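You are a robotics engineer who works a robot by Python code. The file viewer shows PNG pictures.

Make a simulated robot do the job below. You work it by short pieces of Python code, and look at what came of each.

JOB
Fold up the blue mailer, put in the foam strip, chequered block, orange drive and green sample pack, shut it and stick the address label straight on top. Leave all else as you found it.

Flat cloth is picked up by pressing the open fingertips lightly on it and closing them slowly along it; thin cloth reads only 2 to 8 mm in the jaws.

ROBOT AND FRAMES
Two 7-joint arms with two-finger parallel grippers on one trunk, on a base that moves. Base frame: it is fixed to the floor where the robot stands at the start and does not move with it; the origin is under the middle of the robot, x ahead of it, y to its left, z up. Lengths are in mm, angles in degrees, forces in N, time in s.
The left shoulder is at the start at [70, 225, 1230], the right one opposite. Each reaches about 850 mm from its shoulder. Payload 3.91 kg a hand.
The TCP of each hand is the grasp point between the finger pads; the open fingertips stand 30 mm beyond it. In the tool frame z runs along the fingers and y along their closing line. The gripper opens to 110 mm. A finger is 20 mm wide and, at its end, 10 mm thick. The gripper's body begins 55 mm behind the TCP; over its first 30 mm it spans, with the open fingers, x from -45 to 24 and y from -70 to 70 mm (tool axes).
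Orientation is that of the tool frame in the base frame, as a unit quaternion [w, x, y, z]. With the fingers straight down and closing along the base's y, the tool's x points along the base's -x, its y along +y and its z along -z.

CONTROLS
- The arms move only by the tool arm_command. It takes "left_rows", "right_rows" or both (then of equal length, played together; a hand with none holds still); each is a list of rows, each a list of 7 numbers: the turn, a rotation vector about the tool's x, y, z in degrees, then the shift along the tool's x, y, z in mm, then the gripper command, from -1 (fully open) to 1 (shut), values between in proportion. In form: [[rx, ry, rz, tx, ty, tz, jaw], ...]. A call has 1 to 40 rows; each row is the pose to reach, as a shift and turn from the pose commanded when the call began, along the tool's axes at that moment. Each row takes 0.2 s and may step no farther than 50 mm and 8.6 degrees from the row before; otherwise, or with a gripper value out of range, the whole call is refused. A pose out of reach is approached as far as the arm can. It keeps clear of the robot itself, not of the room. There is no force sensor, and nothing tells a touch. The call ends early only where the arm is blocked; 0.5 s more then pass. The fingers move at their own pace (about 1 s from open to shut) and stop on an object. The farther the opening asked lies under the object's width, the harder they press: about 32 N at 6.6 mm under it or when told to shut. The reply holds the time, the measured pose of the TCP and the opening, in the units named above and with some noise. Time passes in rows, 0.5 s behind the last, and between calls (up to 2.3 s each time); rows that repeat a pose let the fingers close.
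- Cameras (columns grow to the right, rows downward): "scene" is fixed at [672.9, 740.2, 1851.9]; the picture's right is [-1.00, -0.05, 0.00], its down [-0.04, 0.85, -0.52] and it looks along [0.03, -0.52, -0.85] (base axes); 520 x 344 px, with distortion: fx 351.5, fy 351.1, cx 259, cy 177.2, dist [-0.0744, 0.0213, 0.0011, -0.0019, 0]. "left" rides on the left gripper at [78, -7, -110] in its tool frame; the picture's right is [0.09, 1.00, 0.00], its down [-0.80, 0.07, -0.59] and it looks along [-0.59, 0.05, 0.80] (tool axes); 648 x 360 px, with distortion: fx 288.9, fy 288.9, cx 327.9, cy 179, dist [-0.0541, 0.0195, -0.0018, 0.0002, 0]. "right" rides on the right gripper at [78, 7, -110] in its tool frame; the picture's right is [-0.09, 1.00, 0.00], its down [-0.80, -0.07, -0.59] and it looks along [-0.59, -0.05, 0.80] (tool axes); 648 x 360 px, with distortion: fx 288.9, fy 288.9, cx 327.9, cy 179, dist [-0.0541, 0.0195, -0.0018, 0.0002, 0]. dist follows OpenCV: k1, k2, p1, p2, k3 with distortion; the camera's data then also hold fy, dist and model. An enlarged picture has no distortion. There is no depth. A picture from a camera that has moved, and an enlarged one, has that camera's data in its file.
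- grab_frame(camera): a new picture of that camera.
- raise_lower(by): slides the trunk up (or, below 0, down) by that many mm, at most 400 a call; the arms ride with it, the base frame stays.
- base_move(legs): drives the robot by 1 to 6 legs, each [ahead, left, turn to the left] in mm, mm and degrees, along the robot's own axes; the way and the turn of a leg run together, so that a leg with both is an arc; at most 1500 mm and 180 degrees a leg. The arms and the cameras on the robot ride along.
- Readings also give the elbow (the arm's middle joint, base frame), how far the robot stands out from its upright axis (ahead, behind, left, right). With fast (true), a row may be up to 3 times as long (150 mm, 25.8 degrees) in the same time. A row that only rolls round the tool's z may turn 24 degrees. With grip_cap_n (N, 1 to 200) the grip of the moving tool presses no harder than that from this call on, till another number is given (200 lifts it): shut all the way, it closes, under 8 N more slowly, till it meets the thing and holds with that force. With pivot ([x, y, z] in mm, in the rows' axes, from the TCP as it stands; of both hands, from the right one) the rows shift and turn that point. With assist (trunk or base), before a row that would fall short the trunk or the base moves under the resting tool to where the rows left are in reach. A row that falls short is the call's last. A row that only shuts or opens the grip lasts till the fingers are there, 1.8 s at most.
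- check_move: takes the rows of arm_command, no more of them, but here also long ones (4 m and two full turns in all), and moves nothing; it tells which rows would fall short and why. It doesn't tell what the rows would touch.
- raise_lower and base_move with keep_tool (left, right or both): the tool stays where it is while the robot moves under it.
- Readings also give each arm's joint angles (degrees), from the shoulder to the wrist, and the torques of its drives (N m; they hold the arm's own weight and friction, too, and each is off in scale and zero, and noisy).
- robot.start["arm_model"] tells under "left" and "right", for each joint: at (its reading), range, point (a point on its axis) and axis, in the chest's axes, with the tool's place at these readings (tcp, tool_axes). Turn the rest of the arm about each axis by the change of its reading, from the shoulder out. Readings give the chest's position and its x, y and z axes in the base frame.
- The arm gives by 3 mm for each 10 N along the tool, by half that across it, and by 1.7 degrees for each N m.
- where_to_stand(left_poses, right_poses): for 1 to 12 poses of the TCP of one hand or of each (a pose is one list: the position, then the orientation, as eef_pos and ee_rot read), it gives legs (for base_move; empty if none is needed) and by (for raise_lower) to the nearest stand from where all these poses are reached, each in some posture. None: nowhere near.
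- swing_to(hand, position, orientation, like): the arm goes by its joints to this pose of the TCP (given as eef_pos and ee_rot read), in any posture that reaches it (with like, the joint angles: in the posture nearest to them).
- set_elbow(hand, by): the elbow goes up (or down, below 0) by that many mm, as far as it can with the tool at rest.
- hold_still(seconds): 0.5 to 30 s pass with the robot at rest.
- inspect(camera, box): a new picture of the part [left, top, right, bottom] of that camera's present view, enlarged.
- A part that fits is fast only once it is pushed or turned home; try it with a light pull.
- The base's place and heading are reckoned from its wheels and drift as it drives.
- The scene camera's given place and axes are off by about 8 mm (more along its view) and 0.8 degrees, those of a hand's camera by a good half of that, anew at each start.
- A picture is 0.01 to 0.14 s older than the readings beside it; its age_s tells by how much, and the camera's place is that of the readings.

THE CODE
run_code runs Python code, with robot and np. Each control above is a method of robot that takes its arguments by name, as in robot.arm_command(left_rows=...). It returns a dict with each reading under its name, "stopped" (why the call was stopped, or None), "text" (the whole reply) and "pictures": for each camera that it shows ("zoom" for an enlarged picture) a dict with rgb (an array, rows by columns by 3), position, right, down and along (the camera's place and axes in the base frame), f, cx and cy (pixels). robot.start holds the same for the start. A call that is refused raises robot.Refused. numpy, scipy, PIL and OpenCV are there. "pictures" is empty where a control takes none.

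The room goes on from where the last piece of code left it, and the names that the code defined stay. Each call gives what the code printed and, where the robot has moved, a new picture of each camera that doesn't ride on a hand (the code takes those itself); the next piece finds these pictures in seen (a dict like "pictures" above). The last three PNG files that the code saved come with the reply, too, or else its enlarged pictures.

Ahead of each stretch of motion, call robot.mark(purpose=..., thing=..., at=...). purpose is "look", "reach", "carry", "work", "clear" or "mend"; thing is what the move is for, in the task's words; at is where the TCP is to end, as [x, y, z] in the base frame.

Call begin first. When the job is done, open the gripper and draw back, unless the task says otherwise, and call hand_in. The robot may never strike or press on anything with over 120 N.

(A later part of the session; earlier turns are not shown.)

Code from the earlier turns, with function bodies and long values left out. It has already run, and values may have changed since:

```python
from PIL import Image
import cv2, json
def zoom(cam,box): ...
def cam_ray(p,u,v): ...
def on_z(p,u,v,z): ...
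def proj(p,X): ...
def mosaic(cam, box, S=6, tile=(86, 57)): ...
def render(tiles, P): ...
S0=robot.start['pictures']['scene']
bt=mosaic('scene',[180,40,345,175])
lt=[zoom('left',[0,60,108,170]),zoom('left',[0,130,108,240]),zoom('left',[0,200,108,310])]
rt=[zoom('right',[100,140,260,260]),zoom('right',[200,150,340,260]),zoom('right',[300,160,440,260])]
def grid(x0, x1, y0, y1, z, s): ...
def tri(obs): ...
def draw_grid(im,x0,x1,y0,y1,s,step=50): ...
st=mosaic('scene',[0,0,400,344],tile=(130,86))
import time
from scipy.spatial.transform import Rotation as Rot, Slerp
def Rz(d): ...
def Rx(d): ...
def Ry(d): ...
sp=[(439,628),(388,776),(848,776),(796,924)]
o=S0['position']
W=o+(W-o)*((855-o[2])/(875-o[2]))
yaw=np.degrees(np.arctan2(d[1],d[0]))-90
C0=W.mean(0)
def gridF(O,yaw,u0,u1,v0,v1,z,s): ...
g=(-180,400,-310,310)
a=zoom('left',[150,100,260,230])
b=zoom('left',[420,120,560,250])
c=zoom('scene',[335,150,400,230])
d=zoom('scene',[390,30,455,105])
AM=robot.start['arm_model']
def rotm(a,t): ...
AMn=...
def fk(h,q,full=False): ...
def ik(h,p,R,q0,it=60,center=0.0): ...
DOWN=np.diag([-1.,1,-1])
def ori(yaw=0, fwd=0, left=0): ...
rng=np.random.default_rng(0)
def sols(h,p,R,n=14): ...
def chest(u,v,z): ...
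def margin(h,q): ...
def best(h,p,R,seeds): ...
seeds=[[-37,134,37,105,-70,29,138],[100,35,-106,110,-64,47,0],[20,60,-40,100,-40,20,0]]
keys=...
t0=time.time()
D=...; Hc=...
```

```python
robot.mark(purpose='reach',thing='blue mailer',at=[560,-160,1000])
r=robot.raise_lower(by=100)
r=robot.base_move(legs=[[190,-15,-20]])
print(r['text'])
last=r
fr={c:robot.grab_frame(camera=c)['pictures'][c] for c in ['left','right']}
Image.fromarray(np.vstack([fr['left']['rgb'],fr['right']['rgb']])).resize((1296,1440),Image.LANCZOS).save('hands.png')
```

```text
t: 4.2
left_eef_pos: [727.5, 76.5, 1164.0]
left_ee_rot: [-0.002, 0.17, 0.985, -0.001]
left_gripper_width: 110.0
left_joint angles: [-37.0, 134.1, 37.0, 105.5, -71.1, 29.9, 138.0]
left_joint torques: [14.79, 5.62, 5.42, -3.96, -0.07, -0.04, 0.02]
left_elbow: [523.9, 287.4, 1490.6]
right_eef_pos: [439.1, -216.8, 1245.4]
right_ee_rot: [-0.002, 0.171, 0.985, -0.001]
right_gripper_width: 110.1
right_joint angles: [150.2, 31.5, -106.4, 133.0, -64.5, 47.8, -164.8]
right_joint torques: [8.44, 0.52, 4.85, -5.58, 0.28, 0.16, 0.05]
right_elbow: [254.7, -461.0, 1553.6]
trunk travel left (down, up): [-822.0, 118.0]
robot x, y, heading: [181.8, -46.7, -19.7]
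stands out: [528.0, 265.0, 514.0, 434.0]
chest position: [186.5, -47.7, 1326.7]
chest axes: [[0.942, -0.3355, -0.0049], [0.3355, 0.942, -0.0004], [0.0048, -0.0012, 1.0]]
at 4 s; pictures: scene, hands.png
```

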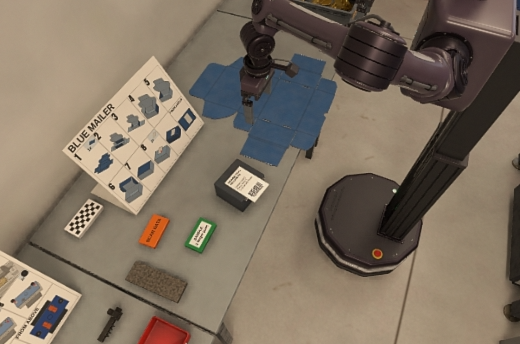

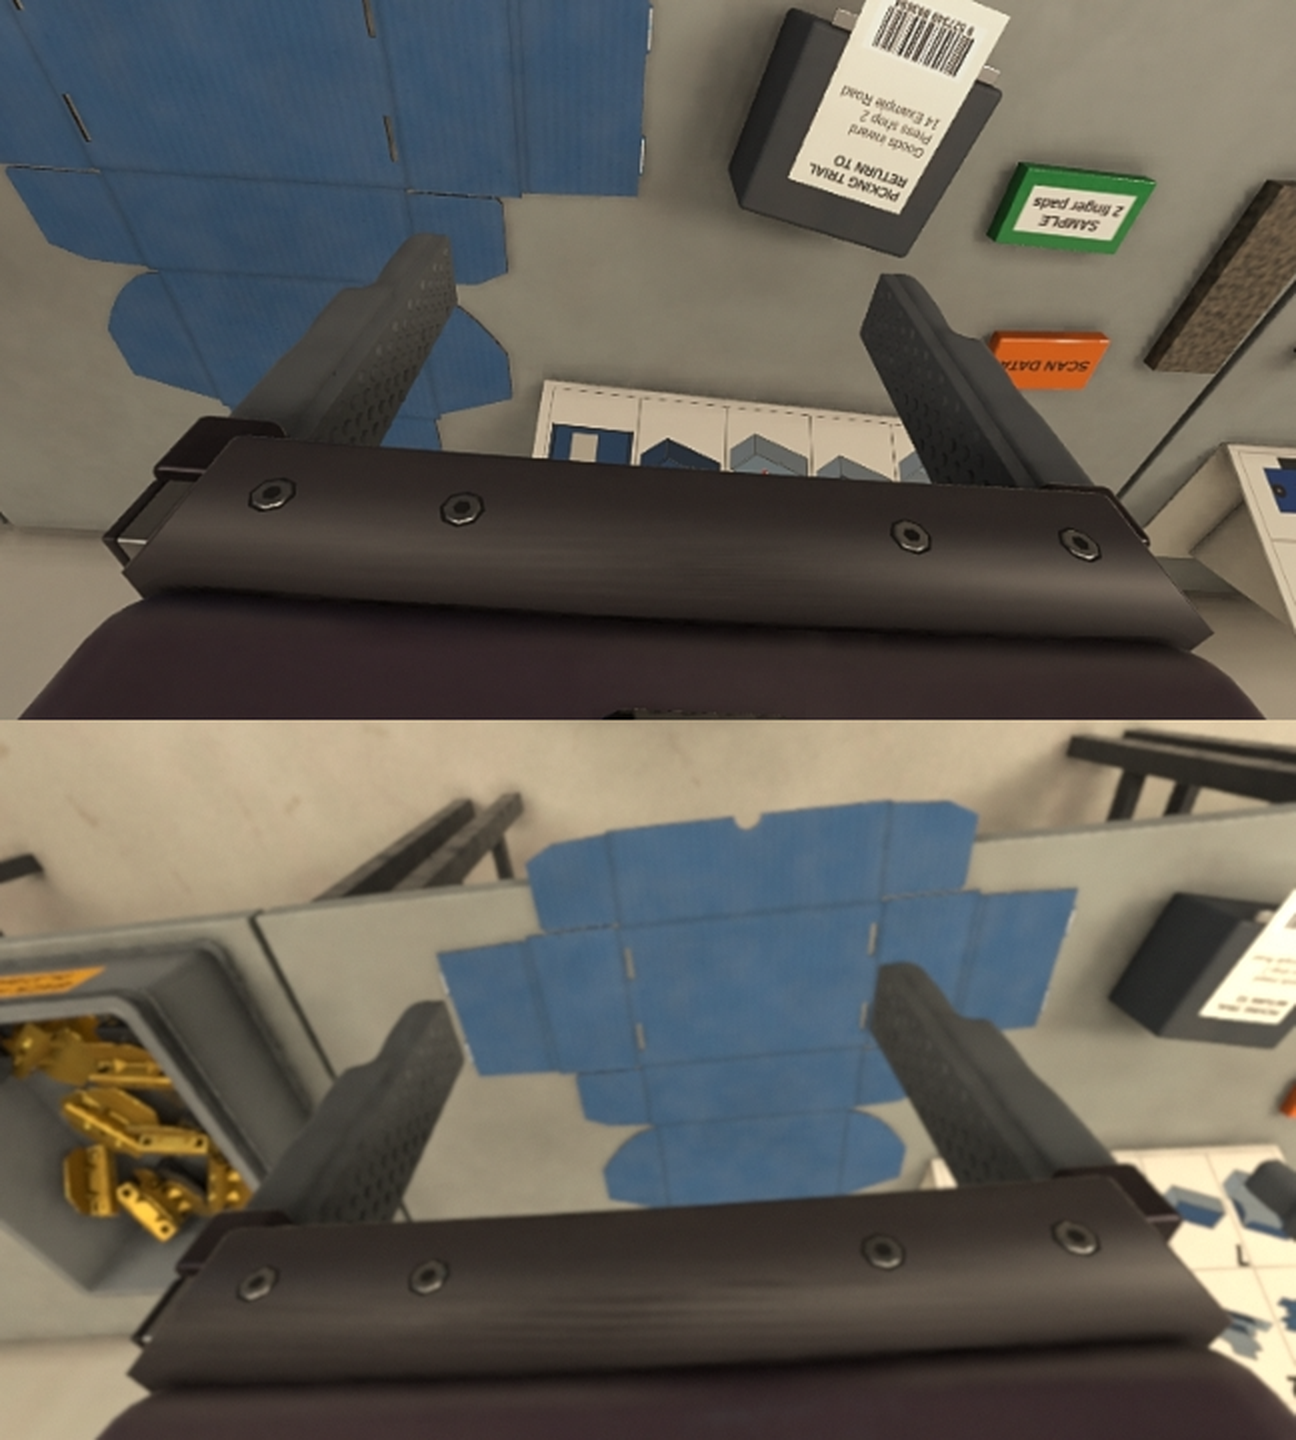

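```python
lt1=mosaic('left',[0,0,648,250],tile=(162,90))
rt1=mosaic('right',[150,20,648,260],tile=(162,90))
print(len(lt1),len(rt1))
g=(-180,400,-310,310); s_=0.5
ref=render(st+bt,gridF(C0,yaw,*g,0,s_))
C1=np.array([637,-213,855.])
imL=render(lt1,gridF(C1,-20,*g,0,s_)); imR=render(rt1,gridF(C1,-20,*g,0,s_))
Image.fromarray(draw_grid(imL,*g,s_)).save('L.png'); Image.fromarray(draw_grid(imR,*g,s_)).save('R.png')
```

```text
20 12
at 4 s; pictures: L.png, R.png
```

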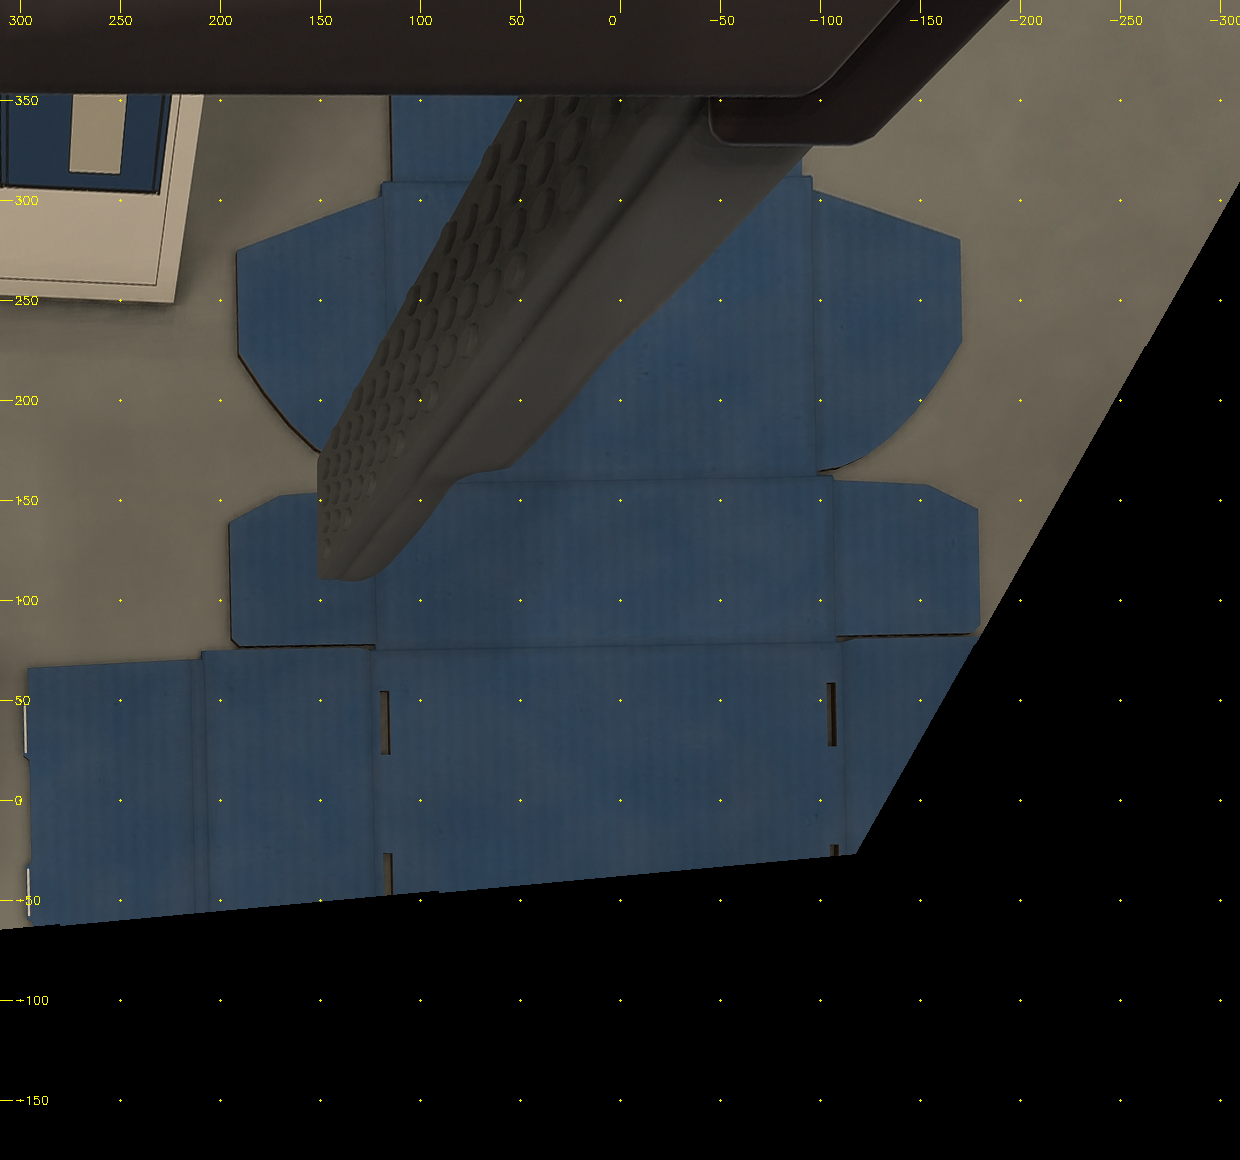

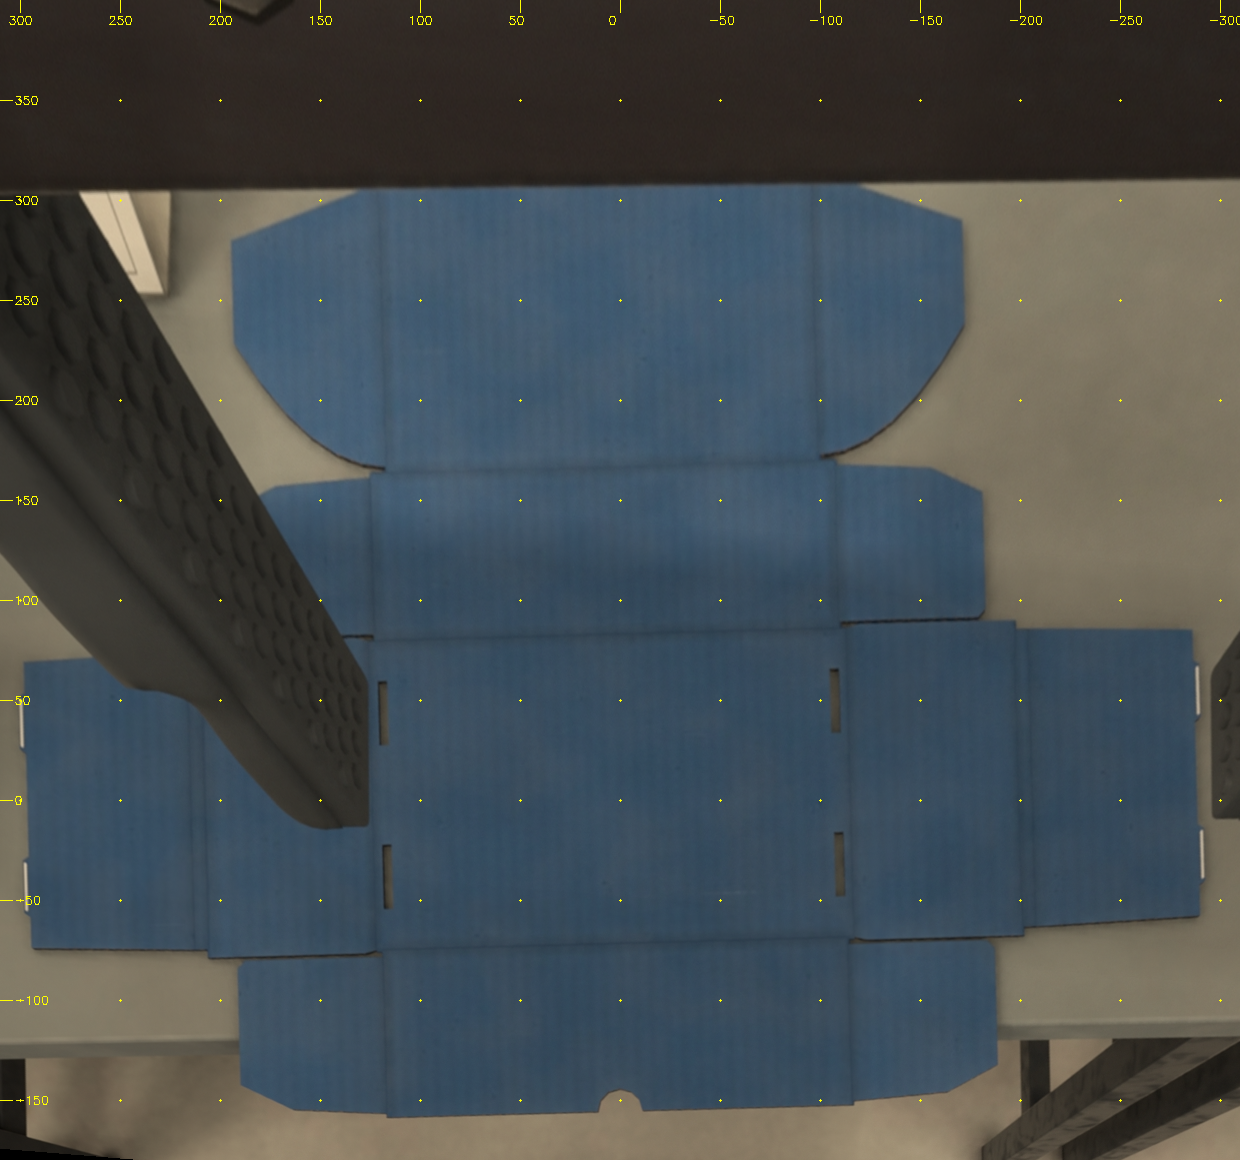

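```python
fz={('left',-1):zoom('left',[190,108,250,168]),('left',1):zoom('left',[415,125,475,185]),('right',-1):zoom('right',[190,130,250,190]),('right',1):zoom('right',[415,110,475,170])}
def qR(q): return Rot.from_quat([q[1],q[2],q[3],q[0]]).as_matrix()
def Rq(R):
    q=Rot.from_matrix(R).as_quat(); return [float(q[3]),float(q[0]),float(q[1]),float(q[2])]
rr=robot.grab_frame(camera='left'); print(rr['text'])
ims=[]
for (h,s),z in fz.items():
    p=np.array(last[h+'_eef_pos']); R=qR(last[h+'_ee_rot'])
    im=z['rgb'].copy()
    for x in (10,-10):
        uv=proj(z,p+R@np.array([x,55*s,30]))[0]; cv2.circle(im,tuple(int(a) for a in uv),3,(255,0,0),1); print(h,s,x,uv)
    ims.append(im)
Image.fromarray(np.vstack([np.hstack(ims[:2]),np.hstack(ims[2:])])).save('f1.png')
```

```text
taken
left -1 10 [353.79802213  68.26142489]
left -1 -10 [380.52790062 262.19267813]
left 1 10 [227.38256478  61.40417975]
left 1 -10 [167.61638432 242.11128707]
right -1 10 [366.9821452   31.82425029]
right -1 -10 [426.66049221 212.12375639]
right 1 10 [235.15212944  54.84673806]
right 1 -10 [209.14573119 247.73738025]
at 4 s; pictures: f1.png
```

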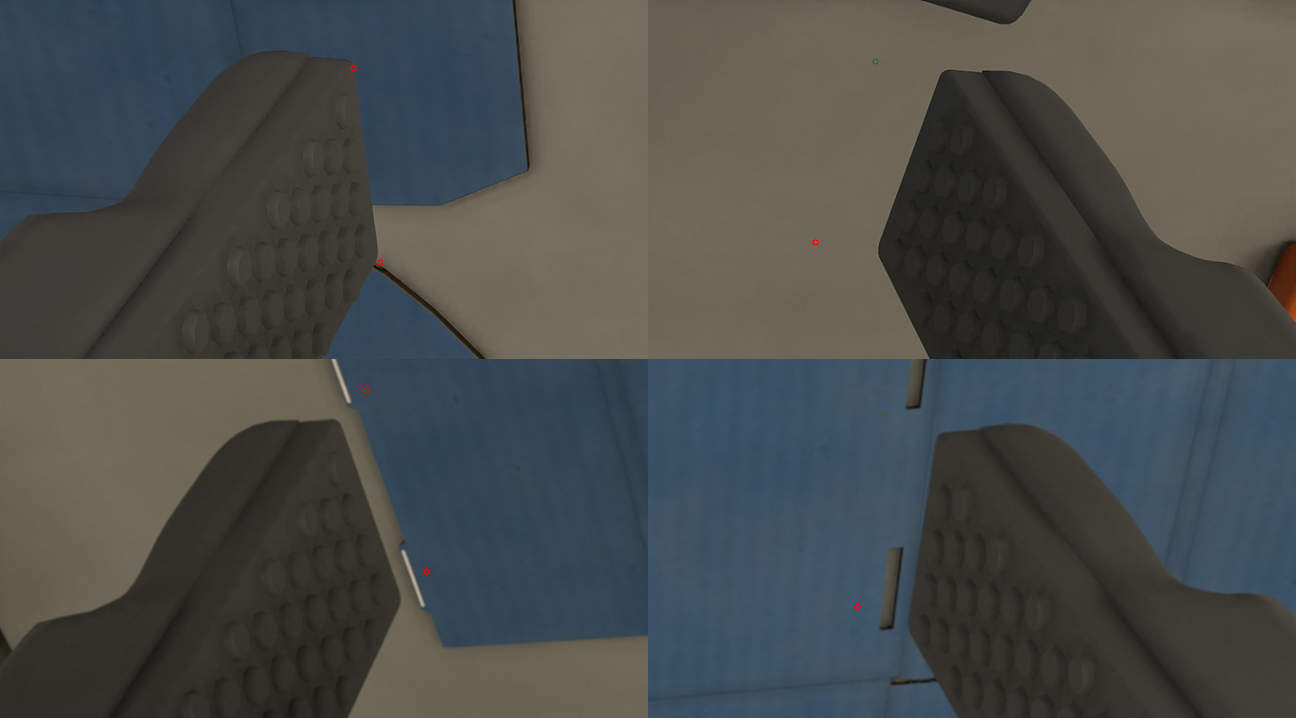

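```python
from scipy.optimize import least_squares
def fixp(p,d):
    B=np.array([p['right'],p['down'],p['along']]).T
    B=Rot.from_matrix(B).as_matrix()
    B2=B@Rot.from_rotvec(np.radians(d[3:6])).as_matrix()
    q=dict(p); q['position']=np.array(p['position'])+B@d[:3]; q['right'],q['down'],q['along']=B2.T
    return q
def nodist(p): return {k:v for k,v in p.items() if k not in('dist','fy')}
def rectpt(O,yw,c,r): return O+Rz(yw)@np.array([400-r*0.5,310-c*0.5,0])
F0={'slotB':(40,111),'slotF':(-40,111),'inB':(70,288),'inF':(-70,288),'outB':(77,201),'outF':(-77,201),'dustF':(272,180),'dustN':(222,180),'earB':(140,186),'fw':(-158,115),'earF':(-140,186),'lid':(305,106)}
obs_s={('slotB',1):(397,719),('slotB',-1):(840,720),('slotF',1):(398,880),('slotF',-1):(841,880),('inB',1):(44,660),('inB',-1):(1191,662),('inF',1):(45,939),('inF',-1):(1195,941),('outB',1):(216,646),('outB',-1):(1017,647),('outF',1):(218,953),('outF',-1):(1020,955),('dustF',1):(255,256),('dustF',-1):(973,255),('dustN',1):(255,356),('dustN',-1):(974,356),('earB',1):(244,521),('earB',-1):(988,520),('fw',1):(391,1116),('fw',-1):(851,1116),('earF',1):(248,1080),('earF',-1):(993,1080),('lid',1):(400,190),('lid',-1):(826,190)}
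obs_l={('slotB',1):(385,723),('slotB',-1):(831,714),('inB',1):(28,668),('outB',1):(202,651),('dustF',1):(237,250),('dustF',-1):(960,240),('dustN',1):(238,354),('dustN',-1):(962,342),('earB',1):(229,523),('earB',-1):(978,510),('lid',1):(383,182),('lid',-1):(811,176)}
obs_r={('slotB',1):(383,713),('slotB',-1):(835,700),('slotF',1):(387,876),('slotF',-1):(839,864),('inB',1):(24,662),('inB',-1):(1192,630),('inF',1):(32,948),('inF',-1):(1199,916),('outB',-1):(1016,621),('outF',1):(208,957),('outF',-1):(1024,935),('dustF',1):(232,241),('dustF',-1):(962,220),('dustN',1):(234,343),('dustN',-1):(964,327),('earB',-1):(981,492),('fw',1):(387,1117),('fw',-1):(853,1104),('earF',1):(241,1084),('earF',-1):(997,1064)}
OBS=[]
for k,(c,r_) in obs_s.items(): OBS.append(('scene',st[0],k,proj(st[0],rectpt(C0,yaw,c,r_))[0],0))
for k,(c,r_) in obs_l.items(): OBS.append(('left',lt1[0],k,proj(lt1[0],rectpt(C1,-20,c,r_))[0],0))
for k,(c,r_) in obs_r.items(): OBS.append(('right',rt1[0],k,proj(rt1[0],rectpt(C1,-20,c,r_))[0],0))
# start views (with odometry unknown)
for k,uv in [(('slotF',1),(110,332)),(('fw',1),(72,78)),(('earF',1),(302,199)),(('outF',1),(351,338))]: OBS.append(('left',lt[0],k,np.array(uv,float),1))
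OBS.append(('left',lt[1],('slotB',1),np.array([141,237.]),1))
for k,uv in [(('slotF',1),(188,255)),(('fw',1),(255,91)),(('earF',1),(381,143)),(('outF',1),(364,234)),(('inF',1),(505,269))]: OBS.append(('right',rt[2],k,np.array(uv,float),1))
for k,uv in [(('slotF',-1),(438,211)),(('slotB',-1),(437,294)),(('inF',-1),(132,122)),(('earF',-1),(303,57))]: OBS.append(('right',rt[0],k,np.array(uv,float),1))
fobs={('left',-1):[(353,60),(379,260)],('left',1):[(295,69),(229,251)],('right',-1):[(338,60),(402,243)],('right',1):[(290,74),(261,267)]}
TP={h:(np.array(last[h+'_eef_pos']),qR(last[h+'_ee_rot'])) for h in('left','right')}
names=list(F0); ci={'scene':0,'left':6,'right':12}
def rayres(p,uv,X):
    o,d=cam_ray(p,*uv); e=np.cross(d,X-o); return e
def res(x):
    out=[]; O=x[18:21]; R=Rz(x[21])
    for cam,p,(n,s),uv,od in OBS:
        i=names.index(n); X=O+R@np.array([x[28+2*i],s*x[29+2*i],0])
        if od: X=Rz(x[24])@X+np.array([x[22],x[23],0])
        out.append(rayres(fixp(p,x[ci[cam]:ci[cam]+6]),uv,X)/0.5)
    for (h,s),uvs in fobs.items():
        for xx,uv in zip((10,-10),uvs):
            X=TP[h][0]+TP[h][1]@np.array([xx*(1+x[27]),s*(55+x[25]),30+x[26]])
            out.append(rayres(fixp(fz[(h,s)],x[ci[h]:ci[h]+6]),uv,X)/0.4)
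    out+= [x[0:3]/[6,6,10],x[3:6]/0.6,x[6:9]/3,x[9:12]/0.35,x[12:15]/3,x[15:18]/0.35,x[22:24]/4,[x[24]/0.4,x[25]/4,x[26]/1,x[27]/0.05],[(x[28]+x[30])/0.01]]
    return np.concatenate(out)
x0=np.r_[np.zeros(18),C1,-20,np.zeros(6),np.array([F0[n] for n in names]).ravel()]
so=least_squares(res,x0); x=so.x
np.set_printoptions(suppress=True,precision=2,linewidth=160)
sd=np.sqrt(np.diag(np.linalg.inv(so.jac.T@so.jac)))
print('rms',np.sqrt(np.mean(so.fun**2))); print(x[:18].reshape(3,6)); print(x[18:28]); print(sd[18:28])
for i,n in enumerate(names): print(n,x[28+2*i:30+2*i])
CAL={c:x[i:i+6].copy() for c,i in ci.items()}
```

```text
rms 0.7260363646025233
[[  0.93   4.18 -13.13   0.16  -1.16  -0.77]
 [ -3.5    0.34  -0.38   0.05   0.2   -0.27]
 [ -0.85  -2.04   2.96   0.19  -0.12   0.2 ]]
[ 640.48 -212.05  853.1   -18.73    3.91   -4.85   -0.15    2.91   -0.34    0.01]
[1.23 0.57 2.02 0.09 0.57 1.04 0.07 0.77 0.96 0.02]
slotB [ 40.56 112.42]
slotF [-40.56 112.44]
inB [ 70.57 290.23]
inF [-71.05 290.46]
outB [ 77.79 202.69]
outF [-78.32 203.2 ]
dustF [277.34 181.64]
dustN [225.84 181.77]
earB [141.9  187.92]
fw [-160.11  116.44]
earF [-142.09  188.53]
lid [310.92 107.8 ]
at 4 s; pictures: none, as the robot has not moved
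```

```python
lib=r'''
from scipy.interpolate import PchipInterpolator, CubicSpline
from scipy.spatial.transform import RotationSpline
WO=np.array([640.5,-212.0,850.0]); WR=Rz(-18.73)
def w2b(p): return np.array(p,float)@WR.T+WO
def b2w(p): return (np.array(p,float)-WO)@WR
def meas(h,r=None):
    r=r or last
    return b2w(r[h+'_eef_pos']), WR.T@qR(r[h+'_ee_rot'])
def sync(h,rot=1.0):
    p,R=meas(h); R0=CMD[h][1]
    CMD[h]=(p,R0@Rot.from_rotvec(Rot.from_matrix(R0.T@R).as_rotvec()*rot).as_matrix(),CMD[h][2])
def tip(p,R,w,off=(0,0,30)):
    return (np.array(p,float)-R@np.array(off,float),R,w)
def ang(A,B): return np.degrees(np.linalg.norm(Rot.from_matrix(A.T@B).as_rotvec()))
def path(start,wps,v=40,a=7.5,n=None,ease=True):
    P=[start]+list(wps)
    d=[max(np.linalg.norm(P[i+1][0]-P[i][0])/v,ang(P[i][1],P[i+1][1])/a,abs(P[i+1][2]-P[i][2])/40,1e-2) for i in range(len(P)-1)]
    s=np.r_[0,np.cumsum(d)]
    fp=PchipInterpolator(s,np.array([p[0] for p in P])); fr=Slerp(s,Rot.from_matrix([p[1] for p in P])); fw=lambda t:np.interp(t,s,[p[2] for p in P])
    ts=np.linspace(0,s[-1],600); X=fp(ts); Q=fr(ts)
    ds=np.maximum(np.maximum(np.linalg.norm(np.diff(X,axis=0),axis=1)/v,np.degrees((Q[:-1].inv()*Q[1:]).magnitude())/a),np.abs(np.diff(fw(ts)))/40)+1e-9
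    L=np.r_[0,np.cumsum(ds)]
    N=max(int(np.ceil(L[-1]+(1 if ease else 0))),n or 1)
    wt=np.ones(N)
    if ease and N>2: wt[0]=0.55; wt[-1]=0.45
    t=np.interp(np.cumsum(wt)/wt.sum()*L[-1],L,ts); t=np.clip(t,0,s[-1])
    return [(fp(k),fr(k).as_matrix(),float(fw(k))) for k in t]
def torows(c0,seq):
    p0,R0,_=c0
    return [[float(a) for a in np.r_[np.degrees(Rot.from_matrix(R0.T@R).as_rotvec()),R0.T@(p-p0),np.clip(1-2*w/110,-1,1)]] for p,R,w in seq]
def pad(L,R):
    n=max(len(L or []),len(R or []))
    return [None if not s else list(s)+[s[-1]]*(n-len(s)) for s in (L,R)]
def chunks(S):
    n=max(len(s) for s in S.values()); i=0; c={h:CMD[h] for h in S}
    while i<n:
        j=min(n,i+40)
        for k in range(i,j):
            if any(ang(c[h][1],S[h][k][1])>172 for h in S): j=k; break
        yield i,j
        c={h:S[h][j-1] for h in S}; i=j
def report():
    for h in ('left','right'):
        p,R=meas(h); print(h,'p',p.round(1),'err',(p-CMD[h][0]).round(1),'rot',np.degrees(Rot.from_matrix(R@CMD[h][1].T).as_rotvec()).round(1),'w',last[h+'_gripper_width'],'q',np.round(last[h+'_joint angles']))
    print('t',last['t'],'chest',b2w(last['chest position']).round(1))
def go(L=None,R=None,quiet=False,**kw):
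    global last
    L,R=pad(L,R); S={h:s for h,s in (('left',L),('right',R)) if s}
    for i,j in list(chunks(S)):
        r=robot.arm_command(**{h+'_rows':torows(CMD[h],S[h][i:j]) for h in S},**kw)
        last=r
        for h in S: CMD[h]=S[h][j-1]
        if r['stopped']:
            print('STOPPED',r['stopped']); print(r['text']); report(); raise RuntimeError('stopped')
    if not quiet: report()
    return r
def check(L=None,R=None):
    L,R=pad(L,R); S={h:s for h,s in (('left',L),('right',R)) if s}
    n=max(len(s) for s in S.values()); idx=np.unique(np.linspace(0,n-1,min(n,40)).round().astype(int))
    r=robot.check_move(**{h+'_rows':torows(CMD[h],[S[h][i] for i in idx]) for h in S}); print(n,'rows:',r['text'])
def chestpose(p,R,dz=0):
    A=Rot.from_matrix(np.array(last['chest axes']).T).as_matrix(); c=np.array(last['chest position'])+[0,0,dz]
    return A.T@(w2b(p)+[0,0,4]-c),A.T@WR@R
def simq(h,seq,q=None,show=5,dz=0):
    q=np.array(last[h+'_joint angles']) if q is None else q; out=[]
    for i,(p,R,w) in enumerate(seq):
        q,e=ik(h,*chestpose(p,R,dz),q,it=25,center=0.25); out.append(q)
        if show and (i%show==0 or i==len(seq)-1 or e>2): print('  ',h[0],i,p.round(0),q.round(0),'m',margin(h,q).min().round(0),'ERR %.0f'%e if e>2 else '')
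    return out
# ---- blank model: every panel is a polygon in flat (u,v) coordinates, top face at z=3
def hinge(pt,ax,deg):
    R=rotm(ax,np.radians(deg)); T=np.eye(4); T[:3,:3]=R; T[:3,3]=np.array(pt)-R@np.array(pt); return T
HZ=1.5
def panels(a,B=np.eye(4)):
    g=lambda k:a.get(k,0); T={'base':B}; P={'base':[(-77,-118.5),(77,-118.5),(77,118.5),(-77,118.5)]}
    T['front']=B@hinge((-77,0,HZ),(0,1,0),g('front')); P['front']=[(-77,-116),(-77,116),(-160,116),(-160,-116)]
    T['back']=B@hinge((77,0,HZ),(0,-1,0),g('back')); P['back']=[(77,-116),(160,-116),(160,116),(77,116)]
    T['lid']=T['back']@hinge((160,0,HZ),(0,-1,0),g('lid')); P['lid']=[(160,-107.5),(310,-107.5),(310,107.5),(160,107.5)]
    T['tuck']=T['lid']@hinge((310,0,HZ),(0,-1,0),g('tuck')); P['tuck']=[(310,-103),(368,-103),(381,-97),(386,-85),(386,85),(381,97),(368,103),(310,103)]
    for s,n in ((1,'L'),(-1,'R')):
        m=lambda L:[(u,s*v) for u,v in L]
        T['fe'+n]=T['front']@hinge((0,s*115,HZ),(s,0,0),g('fe'+n)); P['fe'+n]=m([(-80,115),(-80,184),(-84,188),(-142,188),(-155,164),(-158,115)])
        T['be'+n]=T['back']@hinge((0,s*115,HZ),(s,0,0),g('be'+n)); P['be'+n]=m([(80,115),(80,184),(84,188),(142,188),(155,164),(158,115)])
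        T['du'+n]=T['lid']@hinge((0,s*107.5,HZ),(s,0,0),g('du'+n)); P['du'+n]=m([(163,107.5),(165,122),(172,137),(186,154),(204,169),(226,181.5),(277,181.5),(303,107.5)])
        T['out'+n]=B@hinge((0,s*118.5,HZ),(s,0,0),g('out'+n)); P['out'+n]=m([(-78,118.5),(78,118.5),(78,203),(-78,203)])
        T['st'+n]=T['out'+n]@hinge((0,s*203,HZ),(s,0,0),g('in'+n)/2); P['st'+n]=m([(-74,203),(74,203),(74,209),(-74,209)])
        T['in'+n]=T['st'+n]@hinge((0,s*209,HZ),(s,0,0),g('in'+n)/2); P['in'+n]=m([(-74,209),(74,209),(70.7,290.3),(-70.7,290.3)])
    return T,P
def polys(a,B=np.eye(4),z=1.5):
    T,P=panels(a,B); return {k:(np.array([[u,v,z,1] for u,v in P[k]])@T[k].T)[:,:3] for k in P}
def pose2(u,v,yw,z=0):
    T=np.eye(4); T[:3,:3]=Rz(yw); T[:3,3]=[u,v,z]; return T
def handboxes(w):
    w=max(w,0); b={}
    for s in (1,-1):
        y=lambda a,c:sorted((s*(w/2+a),s*(w/2+c)))
        b['tip%+d'%s]=[(-10,10),y(0,10),(3,30)]; b['fin%+d'%s]=[(-10,10),y(0,15),(-55,3)]
    b['rail']=[(-22,24),(-58,58),(-70,-55)]; b['body']=[(-26,26),(-55,55),(-110,-70)]; b['aux']=[(-47,-20),(-25,25),(-125,-68)]
    b['wrist']=[(-42,42),(-42,42),(-235,-105)]; b['cam']=[(66,106),(-24,24),(-140,-98)]; b['brk']=[(30,70),(-14,14),(-135,-118)]
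    return b
def boxdist(b,X):
    lo=np.array([k[0] for k in b]); hi=np.array([k[1] for k in b]); d=np.maximum(lo-X,X-hi)
    return np.linalg.norm(np.maximum(d,0),axis=1)+np.minimum(d.max(1),0)
def boxpts(b,s=8):
    ax=[np.linspace(lo,hi,max(2,int((hi-lo)/s)+1)) for lo,hi in b]; return np.stack(np.meshgrid(*ax),-1).reshape(-1,3)
_PP={}
def panelpts(a,B=np.eye(4)):
    T,P=panels(a,B); out={}
    for k in P:
        if k not in _PP:
            c=np.array(P[k],np.float32); pts=[(u,v) for u in np.arange(c[:,0].min(),c[:,0].max(),5) for v in np.arange(c[:,1].min(),c[:,1].max(),5) if cv2.pointPolygonTest(c,(float(u),float(v)),False)>0]
            for i in range(len(c)): pts+=list(np.linspace(c[i],c[(i+1)%len(c)],int(np.linalg.norm(c[i]-c[(i+1)%len(c)])/3)+2))
            _PP[k]=np.c_[np.array(pts),np.full(len(pts),1.5),np.ones(len(pts))]
        out[k]=(_PP[k]@T[k].T)[:,:3]
    return out
EDGE=lambda v:-120.0+0*v
OBST={}
def clear(pose,a=None,B=np.eye(4),other=None,thr=8):
    p,R,w=pose; hb=handboxes(w); out={}
    S=dict(panelpts(a,B)) if a is not None else {}
    S.update(OBST)
    if other is not None: S['other']=np.vstack([boxpts(b,10) for b in handboxes(other[2]).values()])@other[1].T+other[0]
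    for k,X in S.items():
        Y=(X-p)@R
        for n,b in hb.items():
            d=boxdist(b,Y).min()-(0 if k=='other' or k in OBST else 1.5)
            if d<(thr*2.5 if k=='other' else thr): out[n+'/'+k]=round(float(d),1)
    for n,b in hb.items():
        X=boxpts(b,6)@R.T+p; d=boxdist([(-120,600),(-520,950),(-30,0)],X).min()
        if d<thr: out[n+'/table']=round(float(d),1)
    return out
def cam(c):
    return fixp(robot.grab_frame(camera=c)['pictures'][c],CAL[c])
def zm(c,box): return fixp(zoom(c,box),CAL[c])
def overlay(p,a=None,B=np.eye(4),sc=2,pts=None,hands=False,only=None):
    im=cv2.resize(p['rgb'],None,fx=sc,fy=sc,interpolation=cv2.INTER_CUBIC)
    def line(A,Bp,col):
        X=w2b(np.linspace(A,Bp,10)); dep=(X-p['position'])@p['along']; uv=(proj(p,X)+0.5)*sc-0.5
        ok=(dep>30)&(np.linalg.norm(X-p['position'],axis=1)<dep*(1.9 if 'dist' in p else 4))
        for i in range(9):
            if ok[i] and ok[i+1]: cv2.line(im,tuple(int(k*8) for k in uv[i]),tuple(int(k*8) for k in uv[i+1]),col,1,cv2.LINE_AA,3)
    if a is not None:
        for k,X in polys(a,B).items():
            if only and k not in only: continue
            for i in range(len(X)): line(X[i],X[(i+1)%len(X)],(255,255,0))
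    if pts is not None:
        for uv in (proj(p,w2b(pts))+0.5)*sc-0.5: cv2.circle(im,(int(uv[0]),int(uv[1])),3,(255,0,0),1)
    return im
def save(n,im): Image.fromarray(im).save(n+'.png')
def zat(c,X,half):
    p=cam(c); W_,H_=(520,344) if c=='scene' else (648,360); uv=proj(p,w2b(X))[0]
    hw=min(half,W_/2); hh=hw*H_/W_; u=np.clip(uv[0],hw,W_-hw); v=np.clip(uv[1],hh,H_-hh)
    return zm(c,[u-hw,v-hh,u+hw,v+hh])
'''
open('/workdir/lib.py','w').write(lib); exec(lib)
CMD={h:(*meas(h),110.) for h in ('left','right')}
report()
print(b2w([[640,-212,850]]))
# table edge, dispenser and card in the work frame
for p_,nm in ((rt1[0],'r'),):
    pf=fixp(p_,CAL['right'])
    for c,r_ in [(100,1043),(1150,1024),(165,293)]:
        uv=proj(p_,rectpt(C1,-20,c,r_))[0]; print(b2w(on_z(pf,*uv,850)))
L1=fixp(fr['left'],CAL['left']); R1=fixp(fr['right'],CAL['right']); SS=fixp(S0,CAL['scene'])
save('a',overlay(R1,{})); save('b',overlay(zat('scene',[0,0,0],100),{}))
```

```text
left p [-10.2 301.2 314. ] err [0. 0. 0.] rot [0. 0. 0.] w 110.0 q [-37. 134.  37. 106. -71.  30. 138.]
right p [-189.2  -69.2  395.4] err [0. 0. 0.] rot [0. 0. 0.] w 110.1 q [ 150.   32. -106.  133.  -64.   48. -165.]
t 4.2 chest [-482.7    9.8  476.7]
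[[-0.47 -0.16  0.  ]]
[-118.72  260.14    0.  ]
[-123.11 -265.96    0.  ]
[254.76 217.     0.  ]
at 4 s; pictures: a.png, b.png
```

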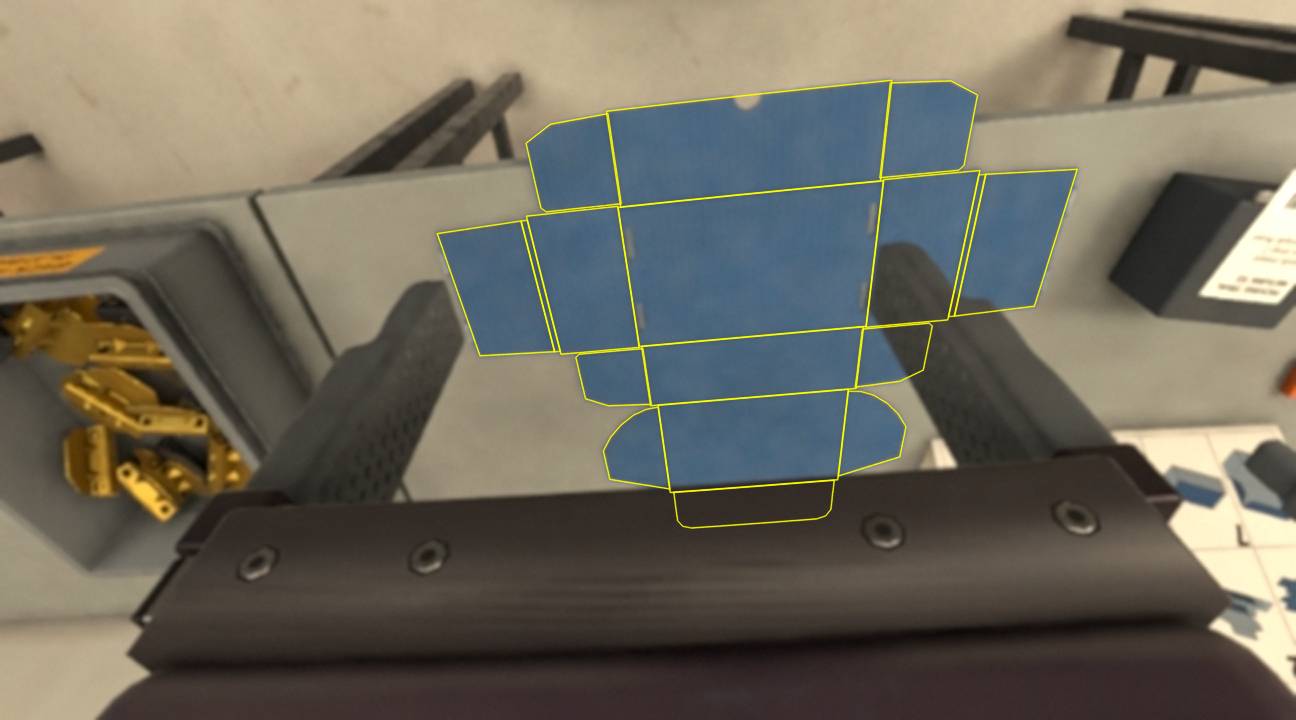

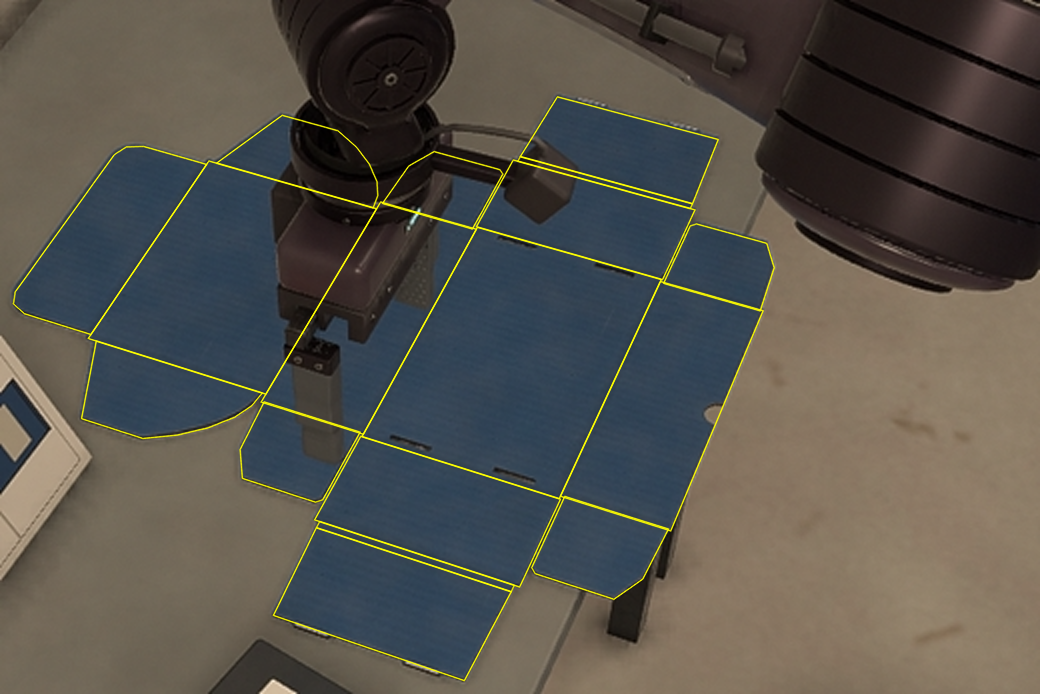

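```python
def T4(R,p):
    T=np.eye(4); T[:3,:3]=R; T[:3,3]=p; return T
def xf(T,pose): return (T[:3,:3]@pose[0]+T[:3,3],T[:3,:3]@pose[1],pose[2])
RP=ori(-180,0,25)
def rpress(z,u=25,v=-45): # lowest fingertip edge at height z
    return tip((u,v,z),RP,0,(0,10,30))
print(RP.round(2))
LV=45; LT=30
def fork(th,ph,w=55,gap=0,zc=3):
    t=np.radians(th); d=np.array([-np.cos(t),0,np.sin(t)]); n=np.array([np.sin(t),0,np.cos(t)])
    R=Ry(-(90-ph))@ori(-90,0,-LT)
    E=np.array([-77,LV+12,HZ])+83*d-(1.5+gap)*n
    if th>ph:  # the fingertip bears on the wall's face
        E=E-R[:,1]*(30-zc+6)*np.tan(np.radians(th-ph))*(-1)*(-1)*0.9
    return tip(E,R,w,(0,-w/2,zc))
f0=fork(0,45,gap=8)
pre=(f0[0]-f0[1][:,2]*45,f0[1],55)
Lp=path(CMD['left'],[(np.array([-130,200,180.]),ori(-60,25,-20),70),pre,f0])
Rp=path(CMD['right'],[(np.array([-70,-90,270.]),ori(-90,0,12),50),(rpress(70)[0],ori(-170,0,25),0),rpress(12)])
ql=simq('left',Lp); qr=simq('right',Rp)
arc=[fork(t,45+t/2) for t in np.arange(0,91,7.5)]+[fork(t,90) for t in (97,105,112)]
ql2=simq('left',arc,ql[-1],show=3)
for t,p in zip(list(np.arange(0,91,7.5))+[97,105,112],arc): print(t,clear(p,{'front':t},other=rpress(3)))
print(clear(f0,{}),clear(rpress(3),{'front':115}))
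check(Lp+arc,Rp)
```

```text
[[ 1.    0.    0.  ]
 [ 0.   -0.91  0.42]
 [ 0.   -0.42 -0.91]]
   l 0 [-20. 296. 307.] [-34. 133.  34. 110. -67.  28. 138.] m 14.0 
   l 5 [-97. 242. 233.] [-27. 114.  21. 139. -52.  -3. 117.] m 5.0 
   l 8 [-128.  203.  183.] [-66.  94.  47. 144. -46. -22.  82.] m 0.0 ERR 3
   l 9 [-136.  188.  166.] [-65.  95.  36. 144. -34. -28.  69.] m 0.0 ERR 6
   l 10 [-144.  173.  147.] [-66. 100.  26. 144. -17. -34.  54.] m 0.0 ERR 4
   l 12 [-159.  140.  109.] [-63. 128.   5. 142.  18. -35.  41.] m 2.0 ERR 35
   l 13 [-164.  122.   89.] [-63. 128.   4. 141.  18. -31.  34.] m 3.0 ERR 71
   l 14 [-168.  104.   68.] [-63. 128.   4. 140.  18. -27.  28.] m 3.0 ERR 106
   l 15 [-170.   86.   46.] [-63. 128.   4. 139.  18. -23.  21.] m 3.0 ERR 141
   l 16 [-154.   66.   23.] [-63. 128.   5. 137.  18. -20.  20.] m 3.0 ERR 172
   l 17 [-142.   59.   13.] [-63. 128.   5. 135.  18. -17.  21.] m 3.0 ERR 185
   r 0 [-184.  -72.  391.] [ 149.   31. -107.  131.  -66.   47. -163.] m 9.0 
   r 5 [-134.  -86.  346.] [ 137.   36. -112.  126.  -67.   37. -138.] m 17.0 
   r 10 [-86. -90. 291.] [ 123.   39. -112.  120.  -66.   25. -111.] m 18.0 
   r 15 [-36. -82. 232.] [ 107.   38. -109.  107.  -64.   18.  -86.] m 20.0 
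   r 20 [ 14. -56. 162.] [  91.   33. -103.   91.  -60.   13.  -62.] m 24.0 
   r 25 [ 25. -49.  43.] [ 70.  29. -95.  77. -54.   5. -46.] m 30.0 
   l 0 [-142.   59.   21.] [-63. 128.   6. 137.  18. -21.  20.] m 3.0 ERR 175
   l 1 [-141.   59.   31.] [-63. 128.   6. 136.  18. -19.  22.] m 3.0 ERR 159
   l 2 [-137.   59.   40.] [-63. 128.   6. 136.  18. -19.  24.] m 3.0 ERR 143
   l 3 [-133.   59.   49.] [-63. 128.   6. 136.  18. -18.  27.] m 3.0 ERR 131
   l 4 [-127.   59.   58.] [-63. 128.   7. 136.  18. -17.  29.] m 3.0 ERR 124
   l 5 [-120.   59.   65.] [-63. 128.  12. 135.  11. -16.  36.] m 3.0 ERR 112
   l 6 [-112.   59.   72.] [-63. 128.  27. 133. -13. -15.  51.] m 3.0 ERR 100
   l 7 [-104.   59.   78.] [-63. 128.  17. 132.   5. -12.  45.] m 3.0 ERR 107
   l 8 [-94.  59.  82.] [-63. 128.  32. 130. -19.  -9.  58.] m 3.0 ERR 87
   l 9 [-84.  59.  86.] [-63. 128.  23. 128.  -3.  -5.  53.] m 3.0 ERR 108
   l 10 [-73.  59.  87.] [-63. 128.  33. 127. -18.  -2.  61.] m 3.0 ERR 99
   l 11 [-62.  59.  88.] [-63. 128.  26. 124.  -8.   3.  59.] m 3.0 ERR 121
   l 12 [-51.  59.  87.] [-63. 128.  37. 124. -25.   4.  66.] m 3.0 ERR 124
   l 13 [-45.  59.  87.] [-63. 128.  25. 121.  -6.   7.  60.] m 3.0 ERR 140
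   l 14 [-37.  59.  85.] [-63. 128.  38. 123. -26.   4.  66.] m 3.0 ERR 132
   l 15 [-32.  59.  82.] [-63. 128.  25. 120.  -6.   7.  60.] m 3.0 ERR 148
0.0 {'tip-1/front': -0.4, 'fin-1/front': -0.4}
7.5 {'tip-1/front': -0.4, 'fin-1/front': -0.4}
15.0 {'tip-1/front': -0.3, 'fin-1/front': -0.3}
22.5 {'tip-1/front': -0.3, 'fin-1/front': -0.3}
30.0 {'tip-1/front': -0.2, 'fin-1/front': -0.2}
37.5 {'tip-1/front': -0.2, 'fin-1/front': -0.2}
45.0 {'tip-1/front': -0.1, 'fin-1/front': -0.1}
52.5 {'tip-1/front': -0.1, 'fin-1/front': -0.1}
60.0 {'tip-1/front': -0.1, 'fin-1/front': -0.1}
67.5 {'tip-1/front': -0.0, 'fin-1/front': -0.0}
75.0 {'tip-1/front': -0.0, 'fin-1/front': -0.0}
82.5 {'tip-1/front': -0.0, 'fin-1/front': -0.0}
90.0 {'tip-1/front': -0.0, 'fin-1/front': 0.0}
97 {'tip-1/front': 0.6, 'fin-1/front': 3.1}
105 {'tip-1/front': 1.2, 'fin-1/front': 6.7}
112 {'tip-1/front': 1.2}
{'tip-1/front': 5.5, 'fin-1/front': 5.2} {'tip+1/base': 0.5, 'tip-1/base': 4.7, 'tip+1/table': 3.0, 'tip-1/table': 7.2}
34 rows: left hand would fall short: row 10, 13, 14, 15, 16, 17, 18, 19, 20, 21, 22, 23, 24, 25, 26, 27, 28, 29, 30, 31, 32, 33, 34 (row 10: joint 1, 4 at its end (1 is at the shoulder); short by 12.0 mm and 4.0 degrees; another posture of the arm reaches the last pose; with assist the robot looks for a place from which the rows are in reach)
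at 4 s; pictures: scene
```

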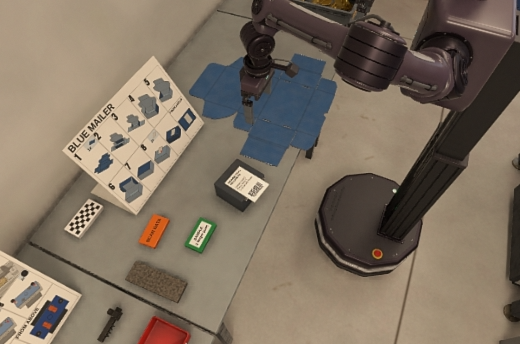

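```python
def allsol(h,pose,n=25,dz=0):
    return sols(h,*chestpose(pose[0],pose[1],dz),n=n)
for LT in (30,45):
    f0=fork(0,45,gap=8); pre=(f0[0]-f0[1][:,2]*60,f0[1],55)
    arc=[fork(t,45+t/2) for t in np.arange(0,91,7.5)]+[fork(t,90) for t in (97,105,112)]
    for q in allsol('left',pre):
        print(LT,q.round(0),fk('left',q,True)[2][3].round(0))
        simq('left',[pre,f0]+arc,q,show=4)
```

```text
30 [  2.  62. -76. 127.  26. -26. -34.] [  77.  480. -157.]
   l 0 [-179.   88.   50.] [  2.  62. -75. 127.  25. -26. -34.] m 17.0 
   l 4 [-137.   59.   40.] [  9.  55. -68. 122.   4. -34. -18.] m 22.0 
   l 8 [-112.   59.   72.] [ 20.  52. -56. 122. -38. -35.  18.] m 22.0 
   l 12 [-73.  59.  87.] [ 39.  45. -60. 109. -62. -20.  40.] m 22.0 
   l 16 [-37.  59.  85.] [ 57.  42. -77.  98. -60.  -5.  46.] m 24.0 
   l 17 [-32.  59.  82.] [ 59.  42. -79.  96. -59.  -4.  46.] m 25.0 
30 [  30.   62. -107.  126.   35.  -29.  -27.] [ 141.  480. -138.]
   l 0 [-179.   88.   50.] [  25.   63. -101.  127.   34.  -28.  -28.] m 17.0 
   l 4 [-137.   59.   40.] [ 23.  57. -85. 122.   9. -35. -12.] m 22.0 
   l 8 [-112.   59.   72.] [ 32.  55. -70. 122. -33. -33.  23.] m 22.0 
   l 12 [-73.  59.  87.] [ 45.  47. -68. 110. -58. -17.  42.] m 26.0 
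   l 16 [-37.  59.  85.] [ 59.  42. -79.  98. -59.  -4.  47.] m 25.0 
   l 17 [-32.  59.  82.] [ 61.  42. -81.  97. -58.  -3.  47.] m 26.0 
45 [163. 118. 134. 121.   2.  -3. -28.] [  36.  483. -149.]
   l 0 [-172.  102.   43.] [164. 118. 133. 121.   2.  -3. -28.] m 6.0 
   l 4 [-137.   59.   40.] [170. 130. 139. 117. -16. -12. -21.] m 0.0 
   l 6 [-127.   59.   57.] [170. 131. 144. 119. -23. -16. -13.] m 0.0 ERR 17
   l 7 [-120.   59.   65.] [170. 130. 144. 120. -23. -17. -10.] m 0.0 ERR 34
   l 8 [-112.   59.   72.] [170. 130. 144. 121. -23. -18.  -6.] m 0.0 ERR 52
   l 9 [-103.   59.   77.] [170. 129. 144. 122. -22. -18.  -4.] m 0.0 ERR 71
   l 10 [-94.  59.  82.] [170. 129. 144. 122. -22. -18.  -1.] m 0.0 ERR 91
   l 11 [-84.  59.  85.] [170. 129. 144. 122. -21. -18.   2.] m 0.0 ERR 110
   l 12 [-73.  59.  87.] [170. 129. 144. 122. -21. -17.   4.] m 0.0 ERR 130
   l 13 [-62.  59.  88.] [170. 129. 144. 121. -21. -16.   7.] m 0.0 ERR 150
   l 14 [-51.  59.  87.] [170. 129. 144. 121. -21. -15.   9.] m 0.0 ERR 169
   l 15 [-45.  59.  86.] [170. 129. 144. 120. -21. -15.   9.] m 0.0 ERR 175
   l 16 [-37.  59.  84.] [170. 129. 144. 120. -21. -15.   9.] m 0.0 ERR 182
   l 17 [-32.  59.  81.] [170. 129. 144. 119. -21. -14.   9.] m 0.0 ERR 187
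45 [ 13.  68. -82. 120.  16.  -4. -20.] [  98.  496. -124.]
   l 0 [-172.  102.   43.] [ 12.  68. -81. 120.  15.  -4. -21.] m 24.0 
   l 4 [-137.   59.   40.] [ 17.  60. -75. 117.   0. -11. -10.] m 27.0 
   l 8 [-112.   59.   72.] [ 26.  59. -67. 118. -25. -11.  14.] m 26.0 
   l 12 [-73.  59.  87.] [ 37.  52. -63. 108. -46.  -2.  31.] m 36.0 
   l 16 [-37.  59.  84.] [ 46.  46. -68.  96. -52.   6.  36.] m 32.0 
   l 17 [-32.  59.  81.] [ 47.  46. -69.  95. -52.   7.  36.] m 32.0 
45 [-36.  43. -17. 120. -21.  -4. -40.] [ -48.  425. -191.]
   l 0 [-172.  102.   43.] [-35.  45. -19. 120. -19.  -4. -39.] m 24.0 
   l 4 [-137.   59.   40.] [-19.  41. -28. 116. -25. -14. -28.] m 28.0 
   l 8 [-112.   59.   72.] [ -4.  42. -27. 116. -47. -19.   0.] m 28.0 
   l 12 [-73.  59.  87.] [ 20.  43. -39. 106. -61. -10.  23.] m 23.0 
   l 16 [-37.  59.  84.] [ 39.  44. -57.  95. -58.   2.  32.] m 26.0 
   l 17 [-32.  59.  81.] [ 41.  44. -60.  94. -57.   4.  32.] m 27.0 
45 [-20.  61. -42. 121.  -0.  -3. -29.] [  27.  479. -153.]
   l 0 [-172.  102.   43.] [-19.  61. -44. 121.   0.  -3. -29.] m 23.0 
   l 4 [-137.   59.   40.] [ -7.  52. -45. 117. -13. -12. -20.] m 27.0 
   l 8 [-112.   59.   72.] [  6.  51. -41. 117. -37. -15.   6.] m 27.0 
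   l 12 [-73.  59.  87.] [ 24.  46. -45. 107. -56.  -7.  26.] m 28.0 
   l 16 [-37.  59.  84.] [ 40.  44. -59.  95. -57.   3.  33.] m 27.0 
   l 17 [-32.  59.  81.] [ 42.  44. -62.  94. -56.   4.  33.] m 28.0 
45 [  37.   68. -109.  120.   24.   -5.  -16.] [ 139.  494. -109.]
   l 0 [-172.  102.   43.] [  31.   68. -102.  120.   22.   -5.  -17.] m 24.0 
   l 4 [-137.   59.   40.] [ 27.  61. -87. 117.   5. -11.  -7.] m 27.0 
   l 8 [-112.   59.   72.] [ 34.  61. -76. 118. -21. -11.  16.] m 26.0 
   l 12 [-73.  59.  87.] [ 42.  54. -71. 108. -42.  -1.  34.] m 36.0 
   l 16 [-37.  59.  84.] [ 49.  47. -72.  97. -50.   7.  37.] m 34.0 
   l 17 [-32.  59.  81.] [ 50.  46. -73.  95. -50.   8.  37.] m 34.0
at 4 s; pictures: none, as the robot has not moved
```

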